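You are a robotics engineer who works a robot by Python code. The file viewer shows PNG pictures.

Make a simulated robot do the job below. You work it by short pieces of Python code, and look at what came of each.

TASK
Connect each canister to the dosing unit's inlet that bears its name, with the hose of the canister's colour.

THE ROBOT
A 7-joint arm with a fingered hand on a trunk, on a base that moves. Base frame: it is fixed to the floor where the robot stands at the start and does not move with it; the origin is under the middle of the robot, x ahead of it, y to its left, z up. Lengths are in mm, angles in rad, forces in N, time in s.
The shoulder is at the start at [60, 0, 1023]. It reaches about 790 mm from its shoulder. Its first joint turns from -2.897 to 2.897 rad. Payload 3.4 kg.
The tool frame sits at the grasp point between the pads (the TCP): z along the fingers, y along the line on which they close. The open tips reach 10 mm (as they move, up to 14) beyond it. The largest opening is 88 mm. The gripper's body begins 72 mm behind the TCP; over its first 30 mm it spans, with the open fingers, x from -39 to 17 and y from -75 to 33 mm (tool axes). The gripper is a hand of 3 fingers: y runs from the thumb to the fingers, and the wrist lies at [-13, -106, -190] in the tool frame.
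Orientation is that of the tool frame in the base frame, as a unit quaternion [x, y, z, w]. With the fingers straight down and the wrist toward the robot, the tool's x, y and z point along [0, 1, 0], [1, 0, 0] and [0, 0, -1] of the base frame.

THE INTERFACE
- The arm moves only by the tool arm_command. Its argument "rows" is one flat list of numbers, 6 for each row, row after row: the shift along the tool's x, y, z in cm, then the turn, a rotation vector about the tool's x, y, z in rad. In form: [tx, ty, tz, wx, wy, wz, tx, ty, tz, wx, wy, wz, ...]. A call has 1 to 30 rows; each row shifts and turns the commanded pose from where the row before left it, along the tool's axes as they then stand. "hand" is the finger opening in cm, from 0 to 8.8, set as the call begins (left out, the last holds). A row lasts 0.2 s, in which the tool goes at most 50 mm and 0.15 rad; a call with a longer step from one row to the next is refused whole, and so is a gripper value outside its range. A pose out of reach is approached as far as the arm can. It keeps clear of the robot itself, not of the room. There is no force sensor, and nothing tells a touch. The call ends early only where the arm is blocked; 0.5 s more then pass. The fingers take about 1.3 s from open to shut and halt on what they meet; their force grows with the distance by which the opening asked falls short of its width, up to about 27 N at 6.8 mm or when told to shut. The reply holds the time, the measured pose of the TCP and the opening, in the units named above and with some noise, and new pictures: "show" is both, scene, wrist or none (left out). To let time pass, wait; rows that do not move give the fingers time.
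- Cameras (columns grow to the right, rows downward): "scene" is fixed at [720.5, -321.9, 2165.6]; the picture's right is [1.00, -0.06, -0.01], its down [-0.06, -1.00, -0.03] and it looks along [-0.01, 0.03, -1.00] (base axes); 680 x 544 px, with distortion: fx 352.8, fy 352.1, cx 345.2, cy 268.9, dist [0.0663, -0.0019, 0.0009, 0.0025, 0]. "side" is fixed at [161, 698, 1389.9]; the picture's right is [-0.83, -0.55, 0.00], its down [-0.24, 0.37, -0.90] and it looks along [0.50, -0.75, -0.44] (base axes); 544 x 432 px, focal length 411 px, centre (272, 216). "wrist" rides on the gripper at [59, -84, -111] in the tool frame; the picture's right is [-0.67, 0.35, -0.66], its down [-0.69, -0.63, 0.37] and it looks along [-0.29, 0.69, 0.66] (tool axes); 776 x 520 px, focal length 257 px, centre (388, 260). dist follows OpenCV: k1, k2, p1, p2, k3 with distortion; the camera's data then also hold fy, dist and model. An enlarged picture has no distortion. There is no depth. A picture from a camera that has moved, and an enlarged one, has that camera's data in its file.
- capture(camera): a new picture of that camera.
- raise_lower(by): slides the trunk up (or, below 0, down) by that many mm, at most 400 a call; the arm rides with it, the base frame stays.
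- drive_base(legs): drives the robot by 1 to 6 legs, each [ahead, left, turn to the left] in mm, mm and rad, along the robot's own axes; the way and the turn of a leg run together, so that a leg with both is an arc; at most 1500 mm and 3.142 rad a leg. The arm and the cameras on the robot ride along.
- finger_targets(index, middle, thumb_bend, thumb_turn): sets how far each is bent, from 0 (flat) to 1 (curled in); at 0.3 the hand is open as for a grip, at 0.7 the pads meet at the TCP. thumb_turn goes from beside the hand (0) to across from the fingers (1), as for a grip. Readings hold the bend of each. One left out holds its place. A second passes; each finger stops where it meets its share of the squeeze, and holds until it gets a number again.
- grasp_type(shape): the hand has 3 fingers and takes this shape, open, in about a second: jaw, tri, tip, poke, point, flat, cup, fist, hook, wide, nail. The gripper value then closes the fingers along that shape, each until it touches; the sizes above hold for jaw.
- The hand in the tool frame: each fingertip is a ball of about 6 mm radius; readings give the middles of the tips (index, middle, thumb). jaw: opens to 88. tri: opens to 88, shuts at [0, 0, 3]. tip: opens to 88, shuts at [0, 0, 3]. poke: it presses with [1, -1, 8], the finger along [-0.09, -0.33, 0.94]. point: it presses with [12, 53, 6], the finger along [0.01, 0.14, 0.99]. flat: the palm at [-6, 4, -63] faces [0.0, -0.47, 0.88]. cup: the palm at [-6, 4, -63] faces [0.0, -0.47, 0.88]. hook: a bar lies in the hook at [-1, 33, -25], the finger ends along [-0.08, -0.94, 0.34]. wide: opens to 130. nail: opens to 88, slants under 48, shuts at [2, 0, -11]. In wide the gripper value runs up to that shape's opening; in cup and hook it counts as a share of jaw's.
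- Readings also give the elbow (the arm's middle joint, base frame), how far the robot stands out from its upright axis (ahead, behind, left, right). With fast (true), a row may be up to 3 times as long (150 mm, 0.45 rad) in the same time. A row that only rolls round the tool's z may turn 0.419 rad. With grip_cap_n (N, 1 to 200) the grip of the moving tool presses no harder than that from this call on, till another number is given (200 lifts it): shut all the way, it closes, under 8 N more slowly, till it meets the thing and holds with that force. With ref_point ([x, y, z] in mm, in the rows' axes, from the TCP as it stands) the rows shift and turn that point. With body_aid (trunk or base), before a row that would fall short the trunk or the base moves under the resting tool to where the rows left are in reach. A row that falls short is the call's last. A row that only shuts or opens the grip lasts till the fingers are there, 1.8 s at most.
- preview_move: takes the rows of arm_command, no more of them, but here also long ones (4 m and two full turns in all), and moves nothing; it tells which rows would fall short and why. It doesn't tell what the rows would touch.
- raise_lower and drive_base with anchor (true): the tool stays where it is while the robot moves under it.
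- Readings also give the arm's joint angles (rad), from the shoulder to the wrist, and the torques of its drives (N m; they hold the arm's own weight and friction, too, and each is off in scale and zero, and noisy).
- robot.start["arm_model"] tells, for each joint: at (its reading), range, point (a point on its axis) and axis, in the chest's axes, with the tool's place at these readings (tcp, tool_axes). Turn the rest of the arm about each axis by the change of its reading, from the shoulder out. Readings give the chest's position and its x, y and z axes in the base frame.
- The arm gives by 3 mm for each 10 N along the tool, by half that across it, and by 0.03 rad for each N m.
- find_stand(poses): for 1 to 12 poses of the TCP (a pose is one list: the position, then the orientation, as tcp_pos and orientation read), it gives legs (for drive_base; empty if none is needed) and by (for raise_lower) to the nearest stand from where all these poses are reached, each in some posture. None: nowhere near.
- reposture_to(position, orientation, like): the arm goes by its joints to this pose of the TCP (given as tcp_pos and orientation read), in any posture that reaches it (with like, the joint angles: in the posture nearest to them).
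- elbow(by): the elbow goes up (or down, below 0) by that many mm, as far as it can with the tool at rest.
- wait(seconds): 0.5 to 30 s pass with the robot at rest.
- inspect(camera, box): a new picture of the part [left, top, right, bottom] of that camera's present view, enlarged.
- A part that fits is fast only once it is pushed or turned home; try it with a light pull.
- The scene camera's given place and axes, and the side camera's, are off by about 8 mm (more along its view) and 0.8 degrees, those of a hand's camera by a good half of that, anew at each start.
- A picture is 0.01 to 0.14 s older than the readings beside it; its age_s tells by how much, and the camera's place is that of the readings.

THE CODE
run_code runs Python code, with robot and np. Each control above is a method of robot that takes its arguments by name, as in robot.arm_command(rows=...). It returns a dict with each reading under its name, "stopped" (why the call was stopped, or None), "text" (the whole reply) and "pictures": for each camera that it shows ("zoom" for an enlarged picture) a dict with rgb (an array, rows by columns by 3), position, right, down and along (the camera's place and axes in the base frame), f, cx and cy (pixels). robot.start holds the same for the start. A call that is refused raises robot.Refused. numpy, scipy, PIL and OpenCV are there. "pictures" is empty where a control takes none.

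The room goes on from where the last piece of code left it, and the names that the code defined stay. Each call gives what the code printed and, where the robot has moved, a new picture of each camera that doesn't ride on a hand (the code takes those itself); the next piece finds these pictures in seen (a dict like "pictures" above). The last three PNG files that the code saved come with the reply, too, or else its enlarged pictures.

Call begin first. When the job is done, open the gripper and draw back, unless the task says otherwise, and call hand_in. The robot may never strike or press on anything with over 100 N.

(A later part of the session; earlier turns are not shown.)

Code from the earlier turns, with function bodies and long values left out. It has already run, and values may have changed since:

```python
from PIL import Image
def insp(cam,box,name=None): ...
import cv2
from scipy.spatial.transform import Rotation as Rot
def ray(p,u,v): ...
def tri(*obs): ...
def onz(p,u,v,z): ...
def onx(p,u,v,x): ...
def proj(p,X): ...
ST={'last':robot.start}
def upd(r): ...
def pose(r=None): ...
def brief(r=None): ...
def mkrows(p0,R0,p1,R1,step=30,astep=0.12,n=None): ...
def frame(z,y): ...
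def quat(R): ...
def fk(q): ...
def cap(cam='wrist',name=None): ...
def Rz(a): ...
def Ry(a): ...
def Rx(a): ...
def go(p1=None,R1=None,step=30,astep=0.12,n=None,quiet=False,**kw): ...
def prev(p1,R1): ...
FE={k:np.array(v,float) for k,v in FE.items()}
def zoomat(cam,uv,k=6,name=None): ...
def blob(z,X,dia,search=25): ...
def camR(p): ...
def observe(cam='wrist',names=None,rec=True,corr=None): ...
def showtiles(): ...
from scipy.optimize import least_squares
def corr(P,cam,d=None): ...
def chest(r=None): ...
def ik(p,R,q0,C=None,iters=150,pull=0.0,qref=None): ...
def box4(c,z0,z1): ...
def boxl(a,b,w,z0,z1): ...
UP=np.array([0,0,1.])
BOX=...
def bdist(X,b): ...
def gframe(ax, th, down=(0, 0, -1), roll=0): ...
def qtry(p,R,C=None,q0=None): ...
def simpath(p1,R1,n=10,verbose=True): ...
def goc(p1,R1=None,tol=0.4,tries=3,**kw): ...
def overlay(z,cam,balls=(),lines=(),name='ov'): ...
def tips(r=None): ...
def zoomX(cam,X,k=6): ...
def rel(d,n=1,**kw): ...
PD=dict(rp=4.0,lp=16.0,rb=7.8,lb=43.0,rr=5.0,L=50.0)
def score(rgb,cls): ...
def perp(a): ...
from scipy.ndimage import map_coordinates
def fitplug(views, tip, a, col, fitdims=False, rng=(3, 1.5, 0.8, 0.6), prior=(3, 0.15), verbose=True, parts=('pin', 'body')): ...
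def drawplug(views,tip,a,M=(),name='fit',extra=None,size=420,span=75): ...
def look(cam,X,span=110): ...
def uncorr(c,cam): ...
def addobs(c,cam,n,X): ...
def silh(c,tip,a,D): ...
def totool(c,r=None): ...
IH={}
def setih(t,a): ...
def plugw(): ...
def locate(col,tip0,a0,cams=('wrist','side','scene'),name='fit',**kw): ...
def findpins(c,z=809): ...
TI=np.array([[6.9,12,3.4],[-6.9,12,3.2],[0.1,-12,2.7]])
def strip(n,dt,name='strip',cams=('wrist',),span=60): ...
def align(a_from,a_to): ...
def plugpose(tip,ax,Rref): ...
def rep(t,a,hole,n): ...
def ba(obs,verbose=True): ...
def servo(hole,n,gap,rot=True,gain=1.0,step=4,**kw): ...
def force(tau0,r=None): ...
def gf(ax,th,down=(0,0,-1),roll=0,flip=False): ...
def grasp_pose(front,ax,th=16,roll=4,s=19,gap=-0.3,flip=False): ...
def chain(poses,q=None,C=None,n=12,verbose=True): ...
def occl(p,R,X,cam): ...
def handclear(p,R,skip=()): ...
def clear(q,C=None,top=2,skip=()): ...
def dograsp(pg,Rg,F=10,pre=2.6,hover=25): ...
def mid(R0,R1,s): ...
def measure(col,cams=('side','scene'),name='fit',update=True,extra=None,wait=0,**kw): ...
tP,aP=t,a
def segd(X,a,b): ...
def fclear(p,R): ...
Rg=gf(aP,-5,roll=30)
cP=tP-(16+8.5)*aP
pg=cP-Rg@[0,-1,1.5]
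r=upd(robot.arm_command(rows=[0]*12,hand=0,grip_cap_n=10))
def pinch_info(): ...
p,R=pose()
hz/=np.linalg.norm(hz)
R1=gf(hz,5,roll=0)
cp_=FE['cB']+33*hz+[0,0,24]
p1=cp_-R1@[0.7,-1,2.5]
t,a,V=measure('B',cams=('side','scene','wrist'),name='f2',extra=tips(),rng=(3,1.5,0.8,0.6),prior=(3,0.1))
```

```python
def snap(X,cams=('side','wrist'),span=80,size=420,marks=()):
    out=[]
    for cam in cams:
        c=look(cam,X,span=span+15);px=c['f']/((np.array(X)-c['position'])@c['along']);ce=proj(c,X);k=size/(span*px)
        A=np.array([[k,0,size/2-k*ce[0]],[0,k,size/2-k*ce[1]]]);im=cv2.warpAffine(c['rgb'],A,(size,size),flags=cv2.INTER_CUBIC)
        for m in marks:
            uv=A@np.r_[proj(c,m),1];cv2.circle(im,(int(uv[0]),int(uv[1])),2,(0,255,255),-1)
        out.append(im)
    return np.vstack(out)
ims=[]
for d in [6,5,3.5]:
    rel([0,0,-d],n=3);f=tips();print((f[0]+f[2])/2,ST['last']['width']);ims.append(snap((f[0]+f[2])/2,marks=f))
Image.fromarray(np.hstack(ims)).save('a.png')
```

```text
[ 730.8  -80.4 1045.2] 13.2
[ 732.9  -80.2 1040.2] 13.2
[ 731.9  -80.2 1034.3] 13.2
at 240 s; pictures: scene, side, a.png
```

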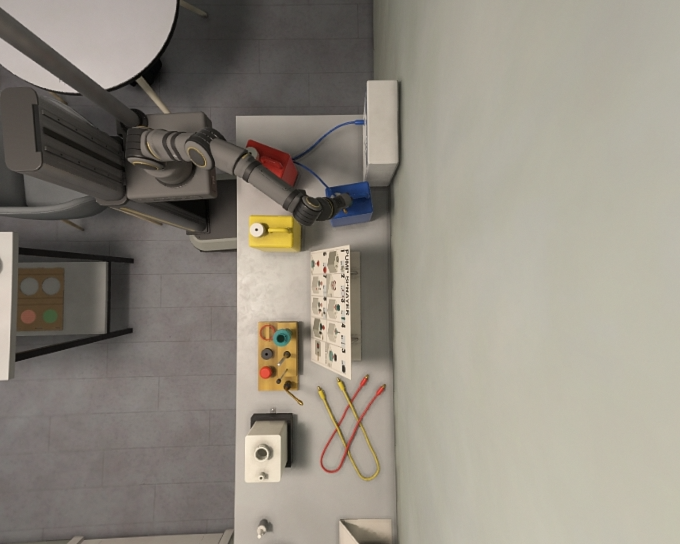

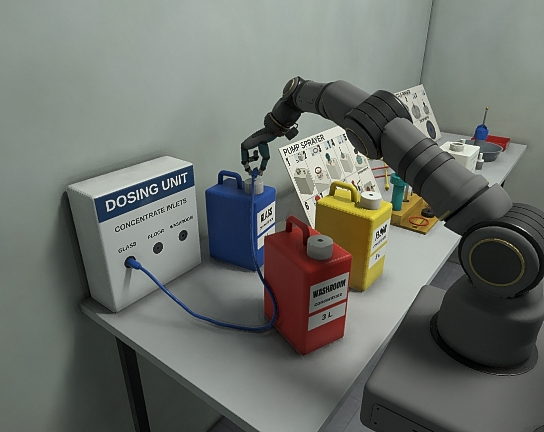

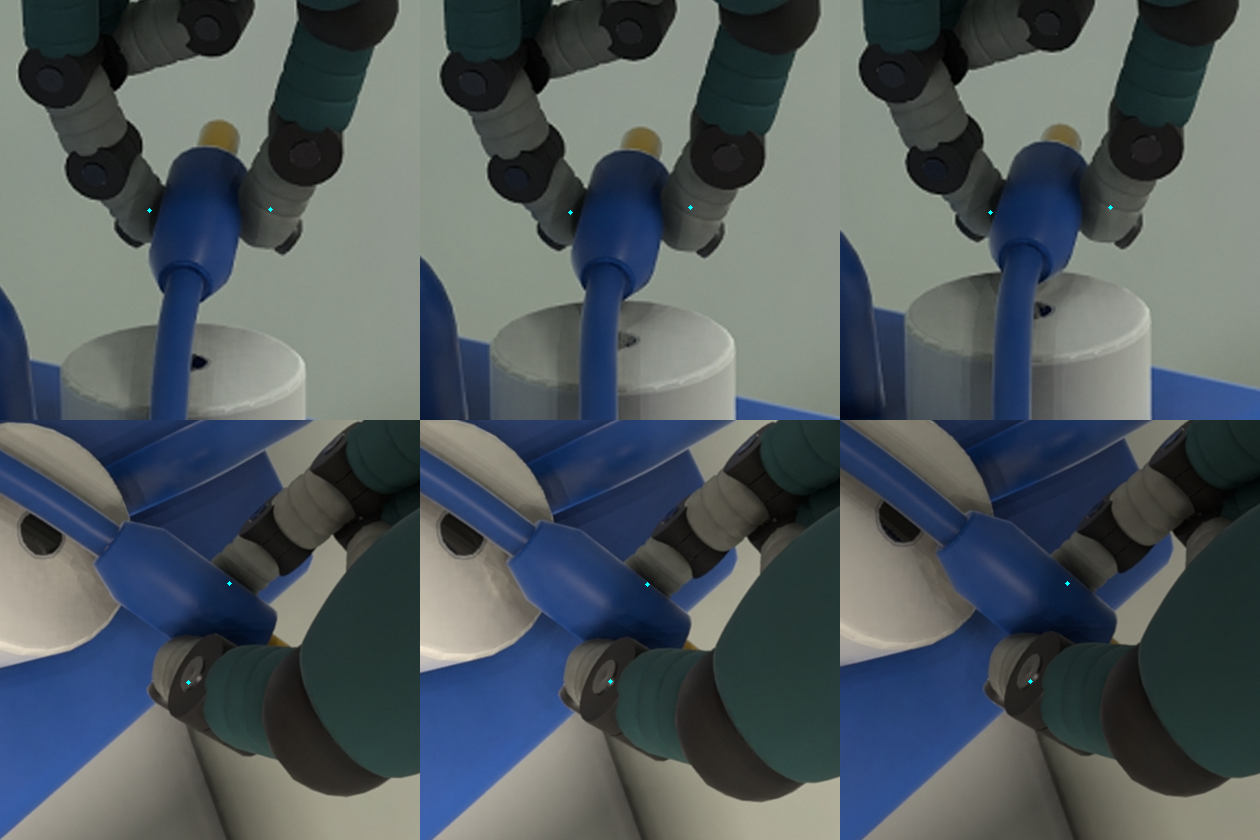

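```python
ims=[]
rel([0,0,-3],n=3);f=tips();print((f[0]+f[2])/2,ST['last']['width']);ims.append(snap((f[0]+f[2])/2,marks=f))
def rotabout(c,dR,**kw):
    p,R=pose();return go(c+dR@(p-c),dR@R,quiet=True,**kw)
for i in range(2):
    p,R=pose();c=p+R@[0.5,0,3];dR=Rot.from_rotvec(-R[:,1]*np.radians(8)).as_matrix()
    print('lean before',np.degrees(np.arcsin(R[:,2]@hz)),'after',np.degrees(np.arcsin((dR@R)[:,2]@hz)))
    assert (dR@R)[:,2]@hz>R[:,2]@hz
    rotabout(c,dR,astep=0.03);f=tips();print((f[0]+f[2])/2,ST['last']['width']);ims.append(snap((f[0]+f[2])/2,marks=f))
Image.fromarray(np.hstack(ims)).save('a.png')
```

```text
[ 730.9  -79.8 1033.1] 13.3
lean before 4.894743443947363 after 12.894735700141062
[ 730.3  -79.7 1033. ] 13.3
lean before 12.89902370779001 after 20.89896019419777
[ 730.6  -78.5 1033. ] 13.3
at 244 s; pictures: scene, side, a.png
```

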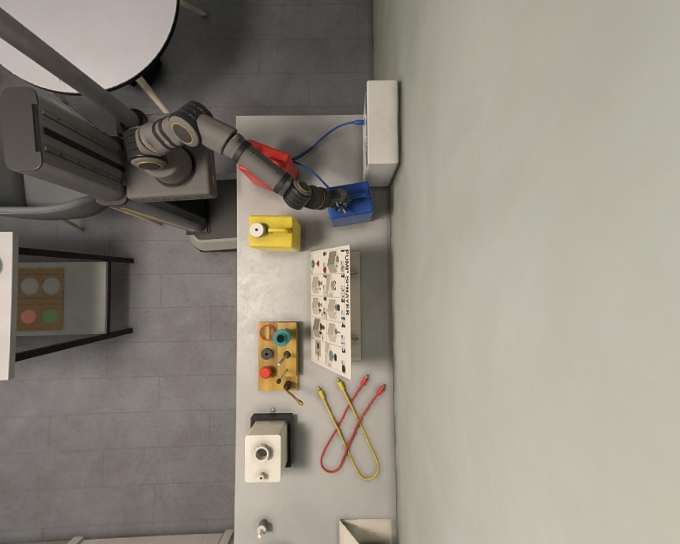

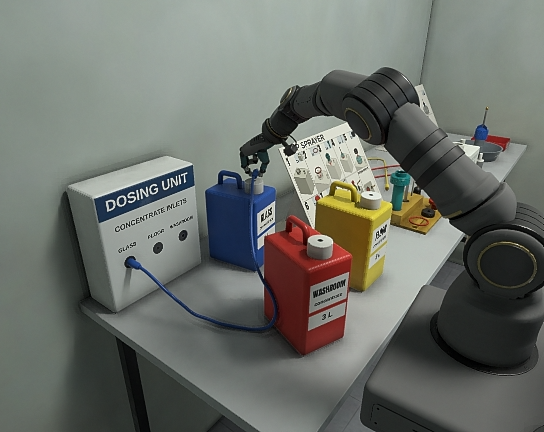

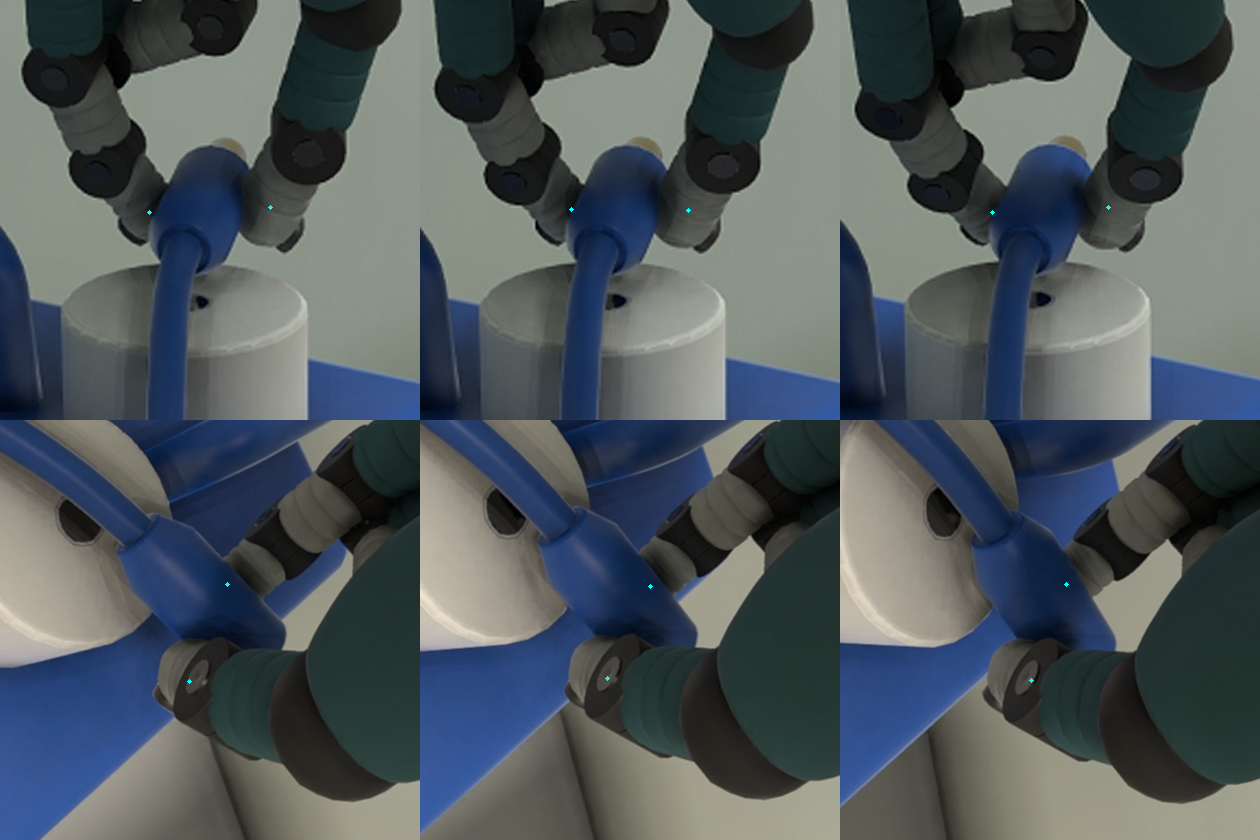

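```python
def silh(c,tip,a,D):
    out=[]
    v=tip-c['position'];w=v-a*(v@a);d=np.linalg.norm(w);w/=d;t=np.cross(a,w)
    for part,r,ss in [('pin',D['rp'],np.linspace(2.0,D['lp']-1,8)),('body',D['rb'],np.linspace(D['lp']+1.5,D['lb']-1.5,12))]:
        k=r/d
        for sg in (1,-1):
            n=-w*k+sg*t*np.sqrt(1-k*k)
            for s in ss: out.append((tip-a*s+n*r,n,part))
    sg=-1 if v@a>0 else 1
    for th in np.radians(np.linspace(-60,60,7)):
        e=sg*(w*np.cos(th))+t*np.sin(th)
        out.append((tip-a*0.4+e*(D['rp']-0.4),('rim',np.cross(a,e)),'pin'))
    for th in np.radians([-70,-58,-46,-34,34,46,58,70]):
        e=sg*(w*np.cos(th))+t*np.sin(th)
        out.append((tip-a*D['lp']+e*D['rb'],('rim',np.cross(a,e)),'body'))
    # taper silhouette
    vm=tip-a*46-c['position'];vm/=np.linalg.norm(vm);k=(D['rb']-D['rr'])/(D['L']-D['lb'])
    cs=k*(vm@a)/max(vm@w,1e-3);ok=abs(cs)<0.8;cs=np.clip(cs,-.8,.8)
    for s2 in (1,-1):
        e=w*cs+s2*t*np.sqrt(1-cs*cs)
        for f in (0.25,0.45,0.65,0.85):
            out.append((tip-a*(D['lb']+f*(D['L']-D['lb']))+e*(D['rb']+f*(D['rr']-D['rb'])),('edge',-a*1-e*k,e),'body' if ok else 'skip'))
    for th in np.radians([-78,-66,-54,54,66,78]):
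        e=-sg*(w*np.cos(th))+t*np.sin(th);on=(np.cos(th)<k*abs(vm@a)/max(vm@w,1e-3))
        out.append((tip-a*D['lb']+e*D['rb'],('edge',np.cross(a,e),e),'body' if on else 'skip'))
    return out
def fitplug(views,tip,a,col,fitdims=False,rng=(3,1.5,0.8,0.6),prior=(3,0.15),verbose=True,parts=('pin','body')):
    tip=np.array(tip,float);a=np.array(a,float)/np.linalg.norm(a);tip0,a0=tip.copy(),a.copy();D=dict(PD)
    SC=[{'pin':score(c['rgb'],'brass'),'body':score(c['rgb'],col)} for c in views]
    u,v=perp(a0);x=np.zeros(5)
    def unpack(x):
        aa=a0+u*x[3]+v*x[4];return tip0+x[:3],aa/np.linalg.norm(aa),PD
    for R_ in rng:
        tip,a,D=unpack(x);M=[]
        for vi,c in enumerate(views):
            px=c['f']/((tip-c['position'])@c['along']);h,w=c['rgb'].shape[:2]
            for k,(X,n,part) in enumerate(silh(c,tip,a,D)):
                if part not in parts: continue
                uv=proj(c,X)
                if isinstance(n,tuple): td,od=n[1],(a if n[0]=='rim' else n[2])
                else: td,od=a,n
                tt=proj(c,X+td*.1)-uv;nn=np.array([tt[1],-tt[0]])
                if nn@(proj(c,X+od*.1)-uv)<0: nn=-nn
                nn/=np.linalg.norm(nn);m=max(3,0.5*px);s=np.arange(-R_*px-m,R_*px+m,0.5);P=uv+np.outer(s,nn)
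                if P.min()<0 or P[:,0].max()>w-1 or P[:,1].max()>h-1: continue
                f=map_coordinates(SC[vi][part],[P[:,1],P[:,0]],order=1);j=int(2*m)
                g=np.array([f[i-j:i].mean()-f[i+1:i+1+j].mean() for i in range(j,len(s)-j)])
                if len(g)<3: continue
                i=g.argmax()
                if g[i]<0.3 or i==0 or i==len(g)-1 or f[i+j+1:i+2*j+1].mean()>0.55: continue
                M.append((vi,k,P[i+j],nn,px))
        def res(x):
            tp,aa,D2=unpack(x);Sx=[silh(c,tp,aa,D2) for c in views]
            r=[((proj(views[vi],Sx[vi][k][0])-e)@nn)/px/(0.2 if views[vi]['f']/px>300 else 0.6) for vi,k,e,nn,px in M]
            return np.array(r+list(x[:3]/prior[0])+list(x[3:5]/prior[1]))
        s=least_squares(res,x,loss='cauchy' if R_<1 else 'soft_l1');x=s.x
    tip,a,D=unpack(x);r=res(x)[:len(M)]*0.2
    if verbose:
        sd=np.sqrt(np.diag(np.linalg.inv(s.jac.T@s.jac)))
        print('tip',tip,'axis',np.round(a,3).tolist(),'n',[sum(m[0]==i for m in M) for i in range(len(views))],'med',np.round(np.median(np.abs(r)),2) if len(M) else None,'sd',np.round(sd[:3],2).tolist())
    return tip,a,M
rel([0,0,20],n=4)
IH['a']=np.array([-np.cos(0.28),0.02,np.sin(0.28)]);IH['a']/=np.linalg.norm(IH['a']);IH['t']=np.array([0.7,0,1])+24*IH['a']
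t,a,V=measure('B',cams=('side','scene','wrist'),name='f2',extra=tips(),rng=(4,3,1.5,0.8,0.6),prior=(3,0.15));pinch_info()
```

```text
tip [ 741.7  -98.7 1061. ] axis [0.452, -0.853, 0.263] n [49, 31, 17] med 0.11 sd [0.08, 0.1, 0.16]
in hand [-24.2   1.3   3.3] [-0.995, 0.032, 0.098] w 13.3
s from front 8.5 offset [-0.2  0.8 -2. ] theta 5.6 w 13.3
at 245 s; pictures: scene, side, f2.png
```

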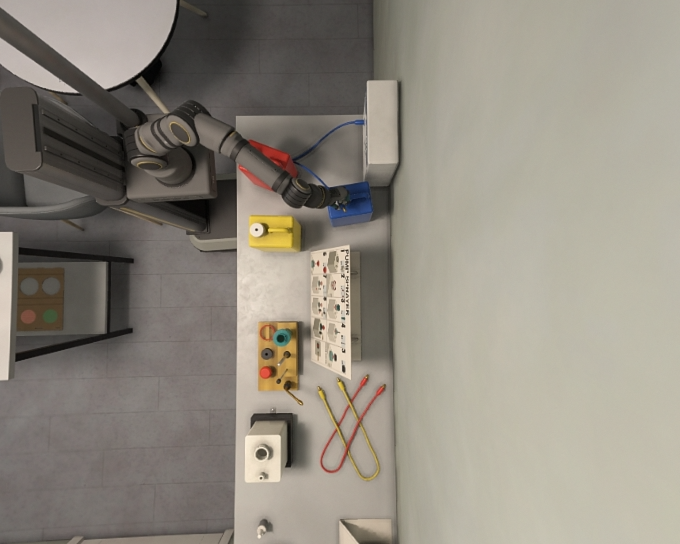

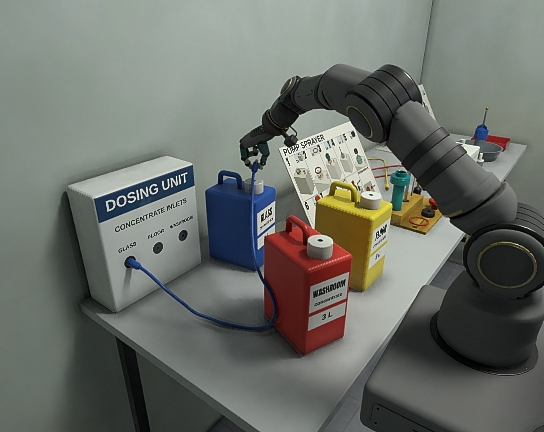

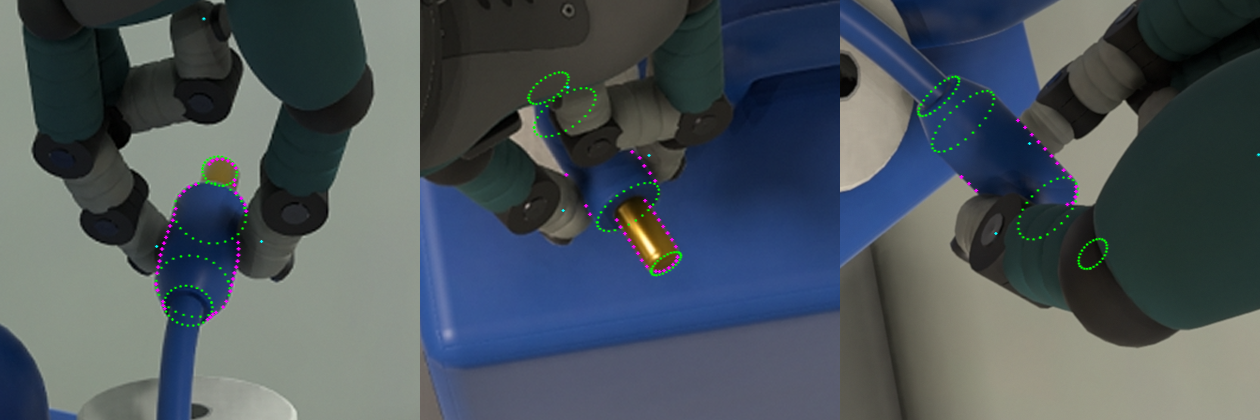

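```python
p,R=pose();c=p+R@[0.5,0,2];dR=Rot.from_rotvec(R[:,1]*np.radians(20)).as_matrix()
rotabout(c,dR,astep=0.05)
t,a,V=measure('B',cams=('side','scene','wrist'),name='f2',extra=tips(),rng=(6,4,3,1.5,0.8,0.6),prior=(4,0.25));pinch_info();print('pitch',np.degrees(np.arcsin(a[2])))
```

```text
tip [ 743.7 -100.8 1054. ] axis [0.47, -0.882, -0.041] n [27, 21, 14] med 0.08 sd [0.12, 0.11, 0.35]
in hand [-24.5   1.8   0.8] [-0.998, 0.034, 0.058] w 13.3
s from front 8.7 offset [-0.2  1.2 -3.5] theta 3.3 w 13.3
pitch -2.321662323488629
at 248 s; pictures: scene, side, f2.png
```

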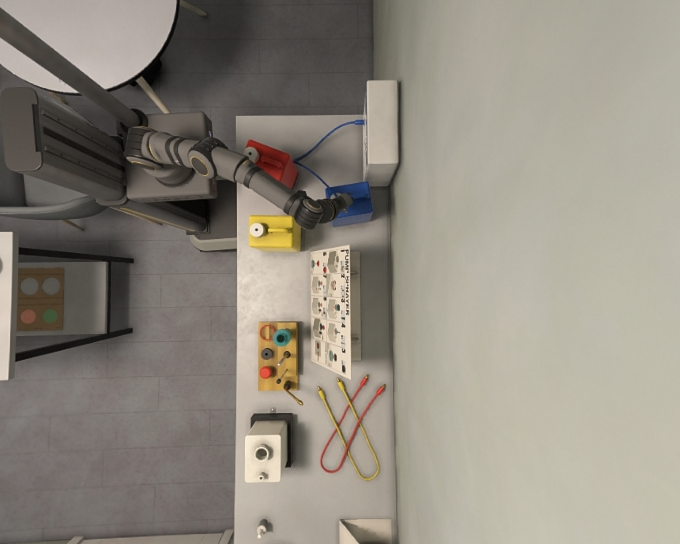

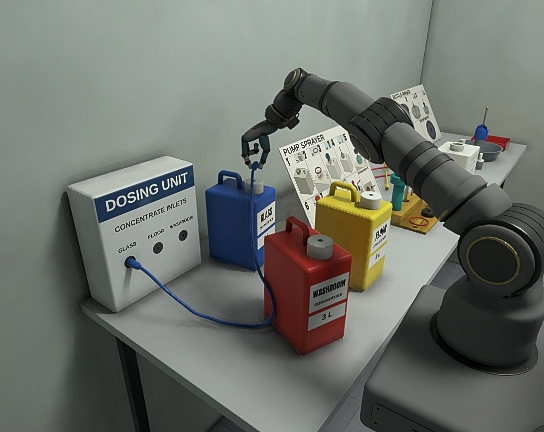

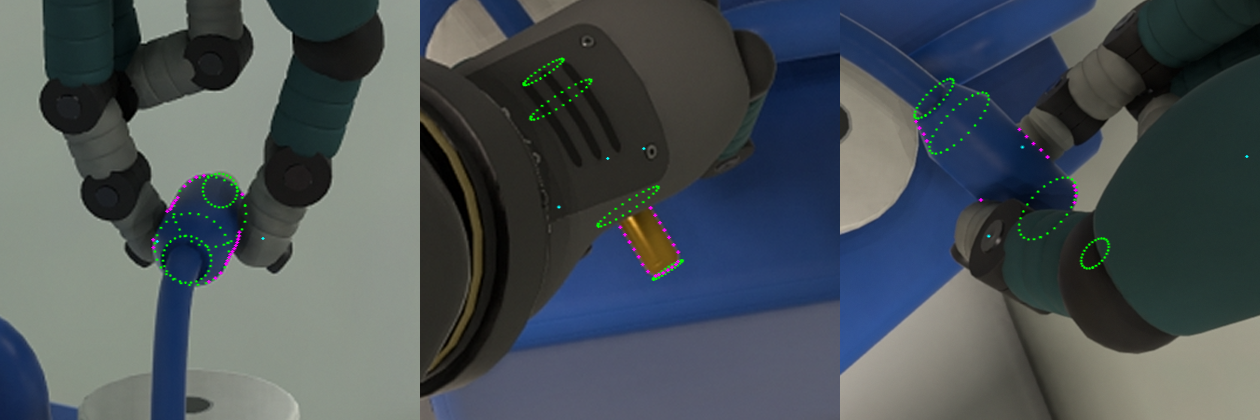

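```python
p,R=pose();c0=np.array([730.6,-79.3,1034.0]);R1=gf(hz,12,roll=0);R1=align(R1[:,1],R[:,1])@R1
R45=Rot.from_rotvec(-R1[:,1]*np.radians(33)).as_matrix()@R1
chain([(c0-R1@[0.5,-1,3],R1),(c0-R45@[0.5,-1,3],R45)]);print(fclear(c0-R45@[0.5,-1,3],R45))
go(c0-R1@[0.5,-1,3],R1,step=4,astep=0.04)
ims=[]
for i in range(3):
    R2=Rot.from_rotvec(-R1[:,1]*np.radians(11*(i+1))).as_matrix()@R1
    go(c0-R2@[0.5,-1,3],R2,astep=0.03,quiet=True);f=tips();print((f[0]+f[2])/2,ST['last']['width']);ims.append(snap((f[0]+f[2])/2,marks=f))
Image.fromarray(np.hstack(ims)).save('a.png')
rel([0,0,20],n=4)
IH['a']=np.array([-np.cos(0.5),0.03,np.sin(0.5)]);IH['a']/=np.linalg.norm(IH['a']);IH['t']=np.array([0.7,0.5,0.5])+24.5*IH['a']
t,a,V=measure('B',cams=('side','scene','wrist'),name='f2',extra=tips(),rng=(6,4,3,1.5,0.8,0.6),prior=(4,0.2));pinch_info()
```

```text
[0.05, 0.88, -0.75, 1.07, 1.17, 1.01, -1.46] fail 0 minj6 1.01 maxstep 0.05 worst (0, 'blueH', 'h(10, 32, -15)', 1.0) end [(0, 'blueH', 'h(10, 32, -15)'), (20, 'capB', 'h(10, 32, -15)')]
[-0.14, 0.59, -0.58, 1.62, 1.53, 0.22, -2.33] fail 0 minj6 0.22 maxstep 0.18 worst (-8, 'blueH', 'h(10, 32, -15)', 0.83) end [(-8, 'blueH', 'h(10, 32, -15)'), (11, 'capB', 'h(10, 32, -15)')]
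(np.float64(3.8), np.float64(9.7))
t 251.7 p [ 731.6  -78.2 1037.6] w 13.2 stop None q [0.06, 0.89, -0.74, 1.04, 1.16, 1.02, -1.44] elb [375.6, 82.5, 1250.9]
   err [0.2 0.5 0.6] [-0.07, 0.37, -0.06]
[ 730.2  -81.2 1035.7] 13.9
[ 731.4  -77.5 1034.2] 14.6
[ 729.2  -80.8 1033.3] 0.2
tip [ 726.5  -66.6 1074.6] axis [0.556, -0.507, 0.658] n [49, 2, 42] med 0.09 sd [0.24, 0.3, 0.33]
in hand [ -6.8   1.3 -19.6] [-0.96, 0.276, 0.033] w 0.2
s from front -10.6 offset [ -0.7   0.2 -21.6] theta 1.9 w 0.2
at 259 s; pictures: scene, side, a.png, f2.png
```

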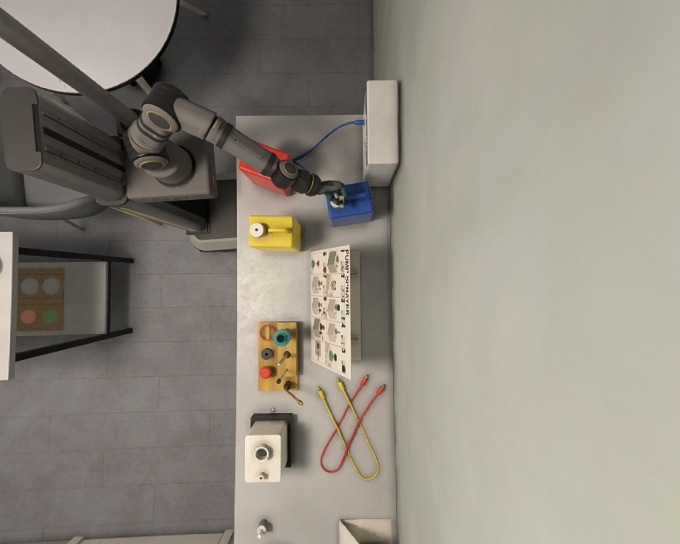

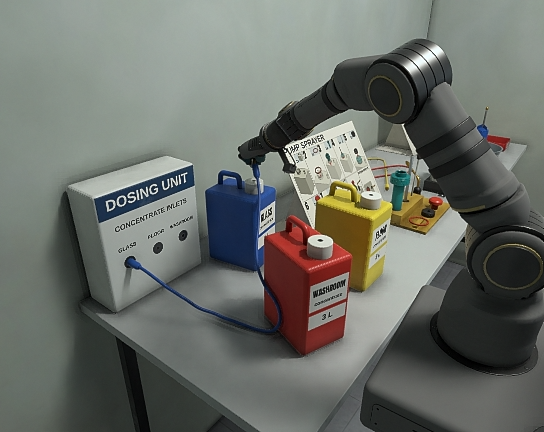

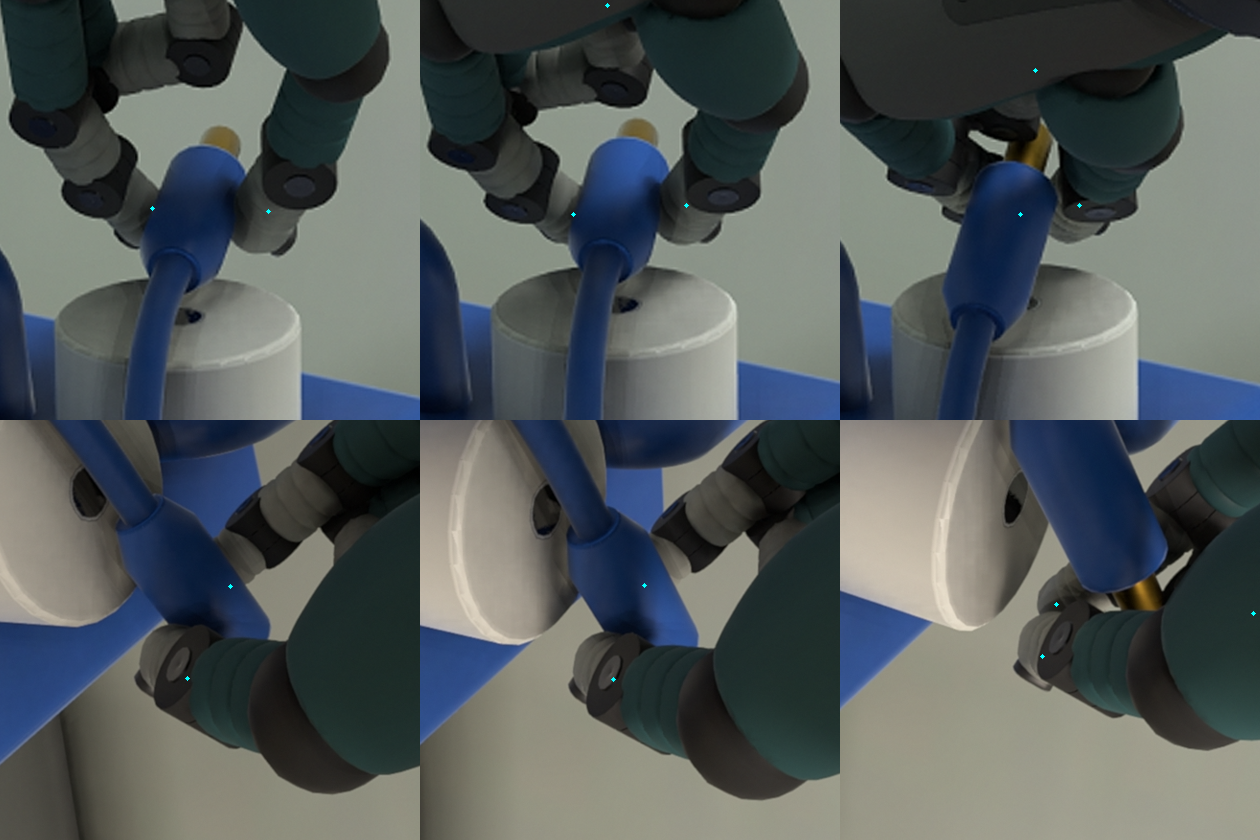

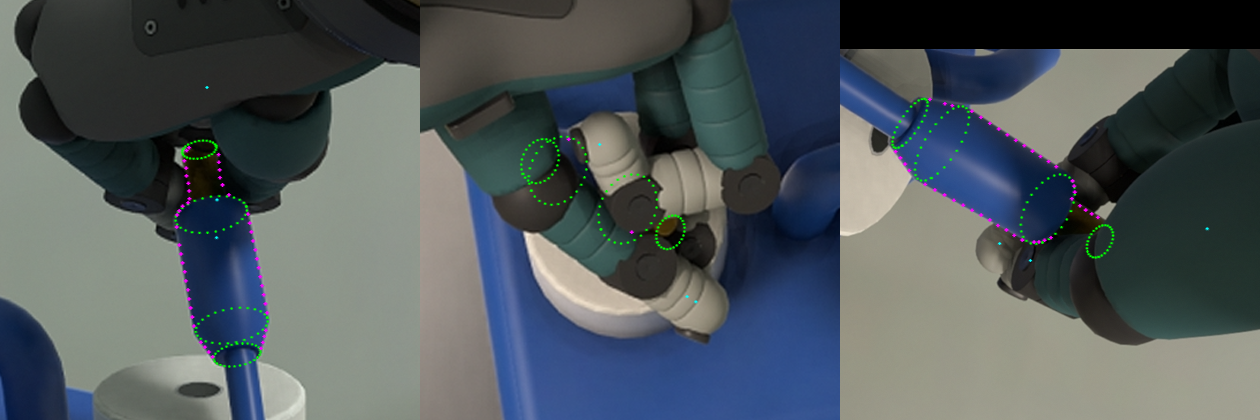

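```python
p,R=pose()
chain([(np.array([715,40,1060]),R),(np.array([720,120,960]),R),(np.array([735,150,850]),R)])
go([715,40,1060],R,step=8);a1=snap(pose()[0],cams=('side',),span=200)
go([722,120,960],R,step=10);a2=snap(pose()[0],cams=('side',),span=200)
Image.fromarray(np.hstack([a1,a2])).save('a.png');print(clear(ST['last']['joint angles']))
```

```text
[-0.75, 0.54, -0.97, 1.78, 1.17, 0.15, -1.75] fail 0 minj6 0.14 maxstep 0.06 worst (9, 'blueH', 'h(10, 32, -15)', 0.08) end [(41, 'redH', 'h(63, -94, -120)'), (66, 'blue', 'h(0, -32, -15)')]
[-0.52, 0.64, -0.44, 1.79, 1.11, -0.23, -1.65] fail 0 minj6 0.00 maxstep 0.07 worst (26, 'red', 'h(63, -94, -120)', 0.58) end [(44, 'red', 'h(63, -94, -120)'), (66, 'redH', 'wrist')]
[-0.42, 0.97, -0.26, 1.61, 0.95, -0.4, -1.42] fail 0 minj6 0.25 maxstep 0.04 worst (33, 'red', 'wrist', 0.58) end [(41, 'red', 'wrist'), (43, 'table', 'h(10, 32, -15)')]
t 262.6 p [ 714.3   38.7 1061.7] w 0.2 stop None q [-0.73, 0.54, -0.96, 1.78, 1.13, 0.14, -1.72] elb [291.0, 199.9, 1322.0]
   err [-0.7 -1.3  1.7] [-0.13, 0.08, 0.05]
t 265.9 p [723.  121.6 957.8] w 0.2 stop None q [-0.55, 0.67, -0.47, 1.77, 1.11, -0.22, -1.62] elb [327.3, 201.6, 1294.2]
   err [ 1.   1.6 -2.2] [0.0, 0.0, 0.0]
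[(47, 'red', 'h(63, -94, -120)'), (63, 'unit', 'h(-12, 42, -35)')]
at 266 s; pictures: scene, side, a.png
```

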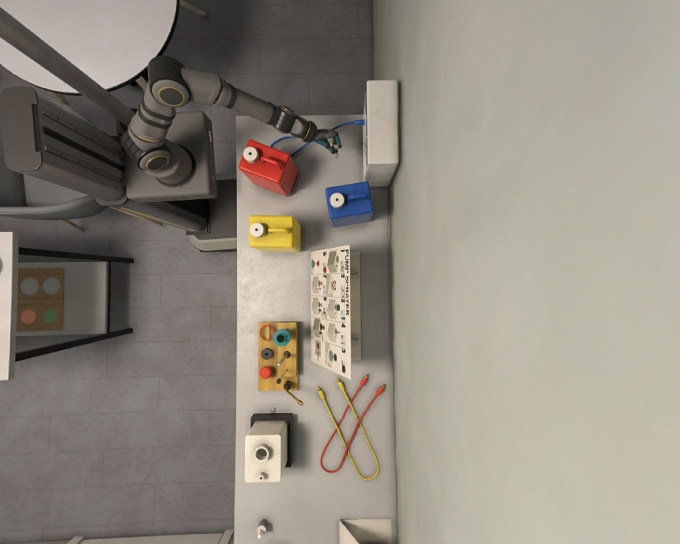

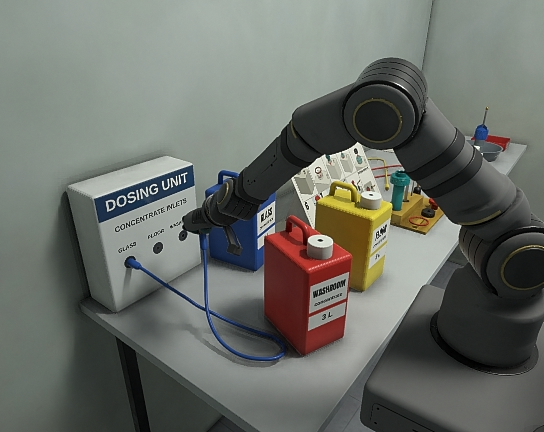

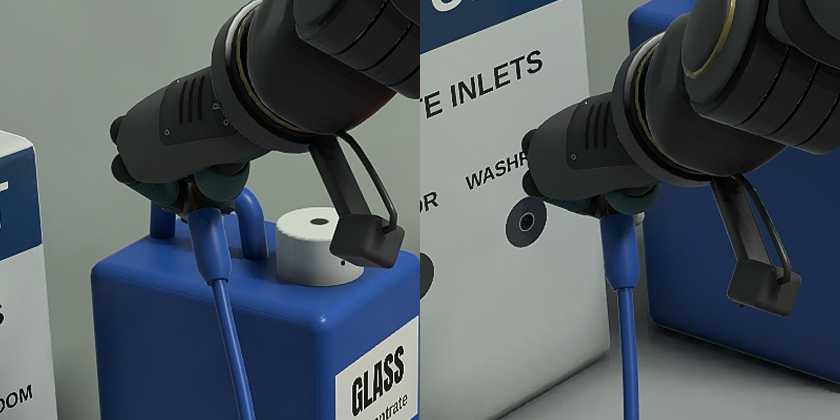

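```python
p,R=pose();R2=Rot.from_rotvec(R[:,1]*np.radians(12)).as_matrix()@R
chain([(np.array([752,105,880]),R2),(np.array([757,100,822]),R2)])
go([752,105,880],R2,step=10);go([757,100,824],R2,step=8);print(clear(ST['last']['joint angles'],top=3))
a1=snap(pose()[0],cams=('side','scene','wrist'),span=160);Image.fromarray(a1).save('a.png')
```

```text
[-0.16, 0.88, -0.15, 1.53, 0.85, -0.12, -1.43] fail 0 minj6 0.12 maxstep 0.03 worst (14, 'red', 'wrist', 1.0) end [(14, 'red', 'wrist'), (29, 'unit', 'h(-12, 42, -35)')]
[-0.04, 1.04, -0.0, 1.44, 0.72, -0.22, -1.39] fail 0 minj6 0.13 maxstep 0.02 worst (0, 'red', 'fore', 0.92) end [(0, 'red', 'fore'), (18, 'table', 'h(10, 32, -15)')]
t 268.5 p [752.1 102.3 881. ] w 0.2 stop None q [-0.15, 0.87, -0.14, 1.54, 0.84, -0.13, -1.42] elb [381.8, 150.7, 1252.7]
   err [ 0.1 -2.7  1. ] [-0.1, -0.1, -0.38]
t 270.7 p [755.4 101.  824.1] w 0.2 stop None q [-0.04, 1.03, -0.01, 1.45, 0.7, -0.22, -1.37] elb [401.2, 131.0, 1213.7]
   err [-1.6  1.   0.1] [-0.04, 0.1, 0.28]
[(0, 'red', 'fore'), (19, 'table', 'h(10, 32, -15)'), (22, 'redH', 'fore')]
at 271 s; pictures: scene, side, a.png
```

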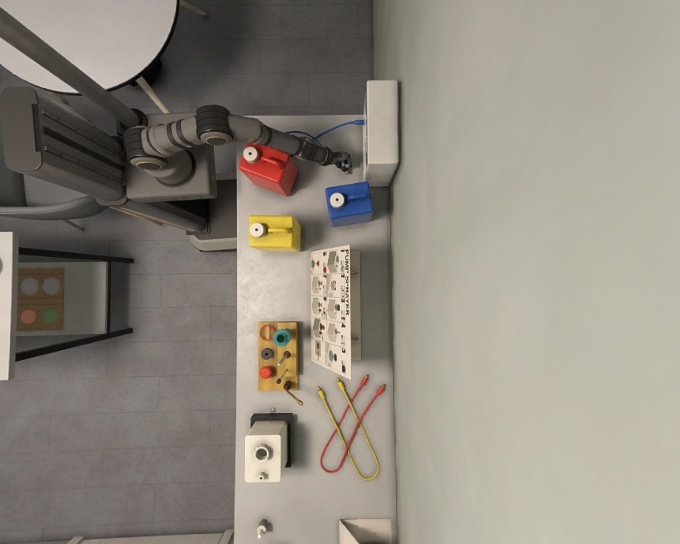

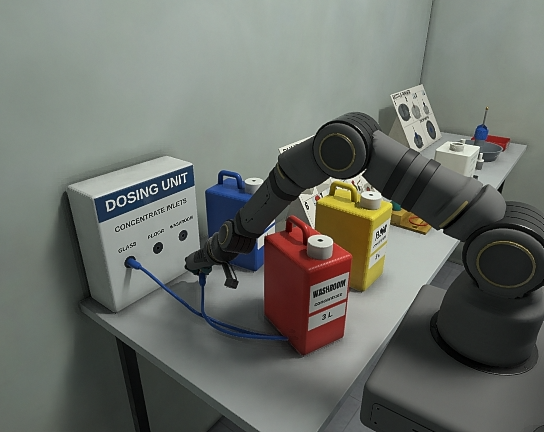

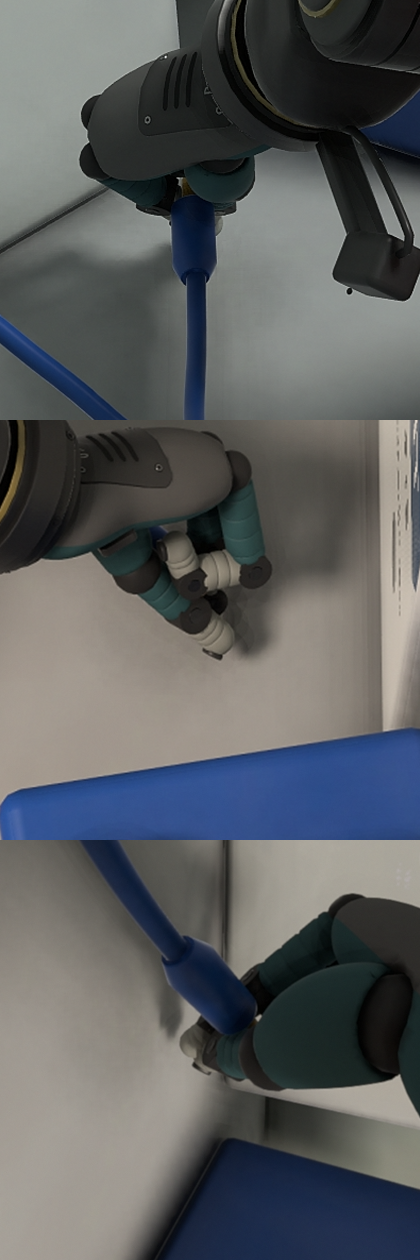

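```python
def safe(p1,R1=None,minc=8,skip=('table',),closed=False,**kw):
    p0,R0=pose();R1=R0 if R1 is None else R1;q=np.array(ST['last']['joint angles']);rv=Rot.from_matrix(R0.T@R1).as_rotvec()
    c0=clear(q,skip=skip)[0][0];worst=(999,);n=max(6,int(np.linalg.norm(np.array(p1)-p0)/25),int(np.linalg.norm(rv)/0.1))
    for s in np.linspace(0,1,n+1)[1:]:
        q,ok=ik(p0+(np.array(p1)-p0)*s,R0@Rot.from_rotvec(rv*s).as_matrix(),q)
        if not ok: raise RuntimeError('ik fails at %.2f %s'%(s,q.round(2).tolist()))
        worst=min(worst,clear(q,skip=skip)[0]+(round(float(s),2),))
    if worst[0]<min(minc,c0): raise RuntimeError('too close %s'%(worst,))
    r=(goc if closed else go)(p1,R1,**kw);print('   worst',worst);return r
def checkcaps(cam='side'):
    o=observe(cam,['cR','cY','cB'],rec=False,corr=corr);ST['tiles']=[]
    for n,(z,u,v) in o.items():
        oo,d=ray(corr(z,cam),u,v);e=FE[n]-oo;print(n,(oo+d*(e@d))-FE[n],end=' ')
    print()
checkcaps()
p,R=pose();R2=Rot.from_rotvec(R[:,1]*np.radians(15)).as_matrix()@R
safe([752,112,816],R2,step=4,astep=0.05)
upd(robot.arm_command(rows=[0]*12,hand=4.0))
safe([752,112,900],step=15);safe([720,140,1060]);checkcaps();checkcaps('scene')
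zz=look('scene',[700,170,809],span=300);Image.fromarray(zz['rgb']).save('a.png');print(findpins(zz))
```

```text
cR d0 dia 8.8/4.1; cY d0 dia 8.8/3.0; cB d0 dia 8.1/2.8; 
cR [ 0.  0. -0.] cY [ 0.  0. -0.] cB [-0. -0. -0.] 
t 272.5 p [752.4 112.6 814.5] w 0.2 stop None q [0.09, 1.06, 0.09, 1.36, 0.69, 0.04, -1.32] elb [402.2, 103.6, 1207.9]
   err [ 0.4  0.6 -1.5] [0.11, 0.12, -0.24]
   worst (0, 'red', 'fore', 0.17)
t 276.1 p [751.4 112.5 900.8] w 40.0 stop None q [-0.07, 0.84, -0.14, 1.43, 0.75, 0.22, -1.23] elb [376.9, 129.0, 1255.9]
   err [-0.6  0.5  0.8] [-0.04, 0.18, 0.13]
   worst (13, 'redH', 'fore', 0.17)
t 277.8 p [ 721.6  137.9 1061.4] w 40.0 stop None q [-0.38, 0.49, -0.47, 1.5, 0.49, 0.52, -0.87] elb [305.6, 160.0, 1323.5]
   err [ 1.6 -2.1  1.4] [0.02, -0.01, -0.1]
   worst (31, 'unit', 'h(-12, 42, -35)', 0.17)
cR d0 dia 8.8/4.1; cY d0 dia 8.8/3.0; cB d0 dia 8.1/2.8; 
cR [ 0.  0. -0.] cY [ 0.  0. -0.] cB [-0.1 -0.1  0. ] 
cR d0 dia 8.6/8.4; cY d0 dia 8.5/8.5; cB d0 dia 8.6/8.5; 
cR [-0.1 -0.   0. ] cY [-0.1 -0.1  0. ] cB [ 0.1 -0.  -0. ] 
[(array([643.5, 294.4, 809. ]), np.int32(1019)), (array([521.9, 299.6, 809. ]), np.int32(73)), (array([548.3, 292.8, 809. ]), np.int32(400)), (array([772.1, 106.7, 809. ]), np.int32(454))]
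at 278 s; pictures: scene, side, a.png
```

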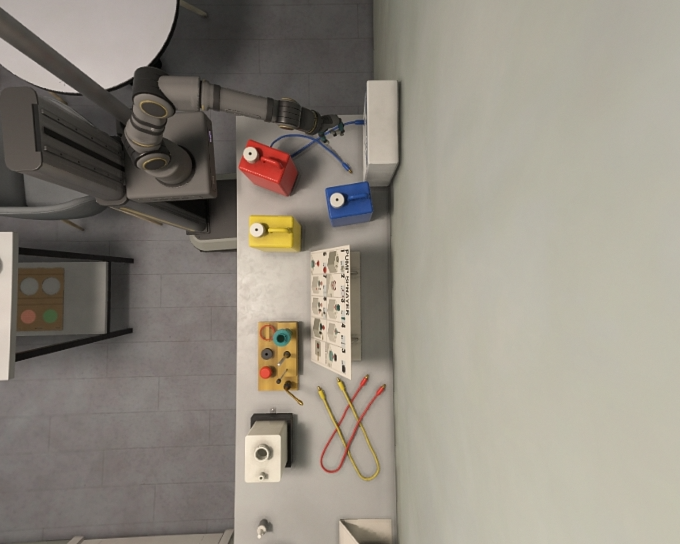

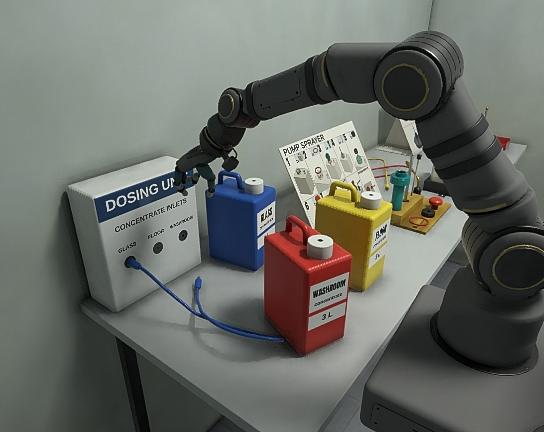

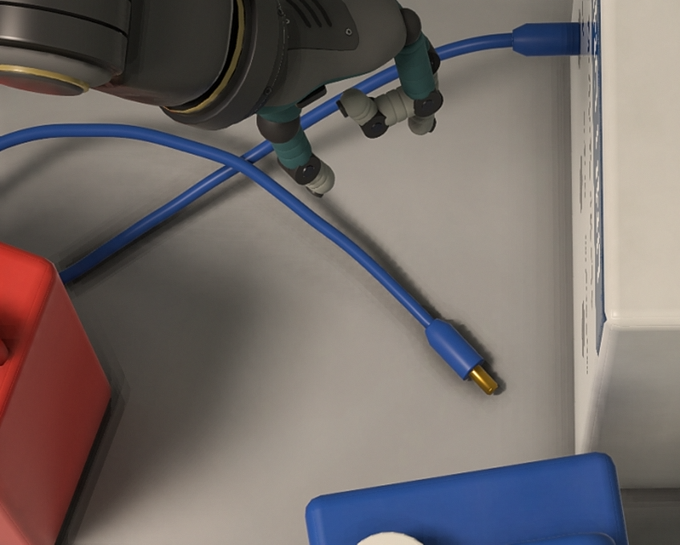

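```python
a0=np.array([np.cos(np.radians(-52)),np.sin(np.radians(-52)),0])
t,a=locate('B',np.array([772.1,106.7,808.3])+8*a0,a0,cams=('side','scene'));tP,aP=t,a
for n in ['red','yel','blue']: BOX[n]=BOX[n][:5]+(1001,)
pg,Rg=grasp_pose(tP-16*aP,aP,th=5,s=15.5,roll=1);print(pg,[pg+Rg@x for x in TI])
qg=chain([(pg+[0,0,120],Rg),(pg+[0,0,25],Rg),(pg,Rg)]);print(clear(qg,top=4))
q1=chain([(np.array([730,80,1100]),Rg)],q=qg)
for th in [3,7]:
  for az in [15,20,25,30]:
    Rc=gf(-UP,th,down=Rz(az)@[1,0,0]);pc=FE['cB']+[0,0,15.5]-Rc@[0,0,3]
    q2=chain([(pc+[0,20,80],Rc),(pc,Rc)],q=q1,verbose=False);print(th,az,q2.round(2).tolist(),clear(q2,top=4,skip=('capB',)))
```

```text
tip [777.  100.8 807.2] axis [0.633, -0.771, -0.069] n [53, 46] med 0.13 sd [0.08, 0.07, 0.16]
[756.8 125.3 810.1] [array([762. , 138. , 806.3]), array([770.7, 127.4, 807.7]), array([747.7, 117.6, 807.2])]
[0.06, 0.91, -0.1, 1.18, 0.83, 0.67, -1.39] fail 0 minj6 0.52 maxstep 0.06 worst (21, 'unit', 'h(-12, 42, -35)', 1.0) end [(21, 'unit', 'h(-12, 42, -35)'), (50, 'red', 'h(63, -94, -120)')]
[0.12, 1.13, -0.01, 1.12, 0.91, 0.54, -1.55] fail 0 minj6 0.54 maxstep 0.02 worst (18, 'blue', 'wrist', 1.0) end [(18, 'blue', 'wrist'), (21, 'unit', 'h(-12, 42, -35)')]
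[0.13, 1.19, 0.01, 1.08, 0.92, 0.51, -1.59] fail 0 minj6 0.51 maxstep 0.01 worst (7, 'redH', 'fore', 1.0) end [(7, 'redH', 'fore'), (13, 'table', 'h(0, -32, -15)')]
[(7, 'redH', 'fore'), (13, 'table', 'h(0, -32, -15)'), (17, 'blue', 'wrist'), (21, 'unit', 'h(-12, 42, -35)')]
[0.1, 0.64, -0.21, 1.08, 0.7, 1.04, -1.2] fail 0 minj6 0.53 maxstep 0.07 worst (15, 'blue', 'wrist', 0.08) end [(62, 'unit', 'h(-10, 32, -15)'), (117, 'capB', 'h(0, -32, -15)')]
3 15 [-0.83, 2.04, -1.6, 2.06, 2.84, 0.83, 0.35] [(-42, 'capR', 'fore'), (-22, 'red', 'fore'), (-12, 'redH', 'fore'), (3, 'blue', 'h(10, 32, -15)')]
3 20 [1.42, 1.35, 1.24, 1.99, 2.84, 0.86, -2.68] [(23, 'red', 'h(-13, -88, -166)'), (26, 'yel', 'wrist'), (32, 'capY', 'fore'), (34, 'blue', 'h(-12, 42, -35)')]
3 25 [0.84, 0.72, 0.44, 1.96, 2.82, 0.96, -1.73] [(11, 'yel', 'wrist'), (22, 'blue', 'h(-12, 42, -35)'), (26, 'capY', 'wrist'), (30, 'red', 'wrist')]
3 30 [0.58, 0.69, 0.11, 1.92, 2.7, 1.01, -1.45] [(4, 'yel', 'h(-13, -70, -143)'), (11, 'capY', 'wrist'), (16, 'yelH', 'wrist'), (22, 'blue', 'h(-12, 42, -35)')]
7 15 [-0.81, 2.04, -1.63, 2.04, 2.84, 0.85, 0.38] [(-42, 'capR', 'fore'), (-22, 'red', 'fore'), (-15, 'redH', 'fore'), (2, 'blue', 'h(-10, 32, -15)')]
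7 20 [1.23, 0.95, 0.97, 2.0, 2.84, 0.87, -2.31] [(29, 'red', 'h(-13, -88, -166)'), (31, 'blueH', 'h(-10, 32, -15)'), (31, 'yel', 'wrist'), (41, 'blue', 'h(-10, 32, -15)')]
7 25 [0.55, 0.63, 0.12, 1.97, 2.84, 0.93, -1.57] [(20, 'yel', 'h(-13, -52, -119)'), (25, 'blue', 'h(-12, 42, -35)'), (31, 'capY', 'wrist'), (36, 'red', 'wrist')]
7 30 [0.54, 0.64, 0.07, 1.93, 2.69, 0.94, -1.44] [(13, 'yel', 'h(-13, -70, -143)'), (17, 'capY', 'wrist'), (18, 'yelH', 'wrist'), (25, 'blue', 'h(-12, 42, -35)')]
at 278 s; pictures: fit.png
```

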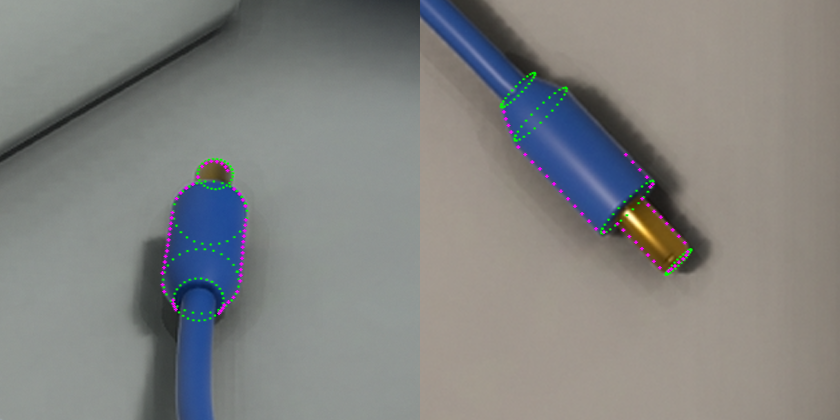

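```python
def qat(bx,by,q=None):
    q=np.array(ST['last']['joint angles'] if q is None else q);cp,cR=chest();p,R=pose()
    for s in np.linspace(0,1,8): q,ok=ik(p,R,q,(cp+(np.array([bx,by,cp[2]])-cp)*s,cR))
    return q,(np.array([bx,by,cp[2]]),cR),ok
for bx,by in [(125,180),(130,210),(125,150)]:
    q,C2,ok=qat(bx,by);print(bx,by,ok)
    qg=chain([(pg+[0,0,120],Rg),(pg,Rg)],q=q,C=C2,verbose=False);print(clear(qg,C2,top=4))
    q1=chain([(np.array([730,80,1100]),Rg)],q=qg,C=C2,verbose=False)
    for az in [23,27]:
        Rc=gf(-UP,8,down=Rz(az)@[1,0,0]);pc=FE['cB']+[0,0,15.5]-Rc@[0,0,3]
        q2=chain([(pc+[0,20,80],Rc),(pc,Rc)],q=q1,C=C2,verbose=False);print(az,q2.round(2).tolist(),clear(q2,C2,top=4,skip=('capB',)))
```

```text
125 180 True
[(13, 'table', 'h(0, -32, -15)'), (15, 'redH', 'fore'), (20, 'blue', 'wrist'), (21, 'unit', 'h(-12, 42, -35)')]
23 [0.58, 0.62, -0.01, 1.96, 2.72, 0.94, -1.43] [(24, 'yel', 'h(-13, -52, -119)'), (26, 'blue', 'h(-12, 42, -35)'), (32, 'red', 'wrist'), (40, 'capY', 'wrist')]
27 [0.61, 0.64, -0.01, 1.92, 2.59, 0.95, -1.35] [(19, 'yel', 'h(-13, -52, -119)'), (26, 'blue', 'h(-12, 42, -35)'), (29, 'capY', 'wrist'), (31, 'yelH', 'wrist')]
130 210 True
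[(13, 'table', 'h(0, -32, -15)'), (15, 'redH', 'fore'), (21, 'blue', 'wrist'), (21, 'unit', 'h(-12, 42, -35)')]
23 [0.65, 0.66, -0.01, 1.89, 2.62, 0.93, -1.36] [(24, 'yel', 'h(-13, -52, -119)'), (26, 'blue', 'h(-12, 42, -35)'), (32, 'red', 'wrist'), (41, 'capY', 'wrist')]
27 [0.68, 0.68, -0.02, 1.85, 2.5, 0.95, -1.29] [(19, 'yel', 'h(-13, -52, -119)'), (26, 'blue', 'h(-12, 42, -35)'), (30, 'capY', 'wrist'), (31, 'yelH', 'wrist')]
125 150 True
[(13, 'table', 'h(0, -32, -15)'), (17, 'redH', 'fore'), (20, 'blue', 'wrist'), (21, 'unit', 'h(-12, 42, -35)')]
23 [0.51, 0.59, -0.02, 2.03, 2.81, 0.96, -1.48] [(24, 'yel', 'h(-13, -52, -119)'), (26, 'blue', 'h(-12, 42, -35)'), (33, 'red', 'wrist'), (40, 'capY', 'wrist')]
27 [0.54, 0.6, -0.02, 2.0, 2.68, 0.96, -1.41] [(19, 'yel', 'h(-13, -52, -119)'), (26, 'blue', 'h(-12, 42, -35)'), (28, 'capY', 'wrist'), (30, 'yelH', 'wrist')]
at 278 s; pictures: none, as the robot has not moved
```

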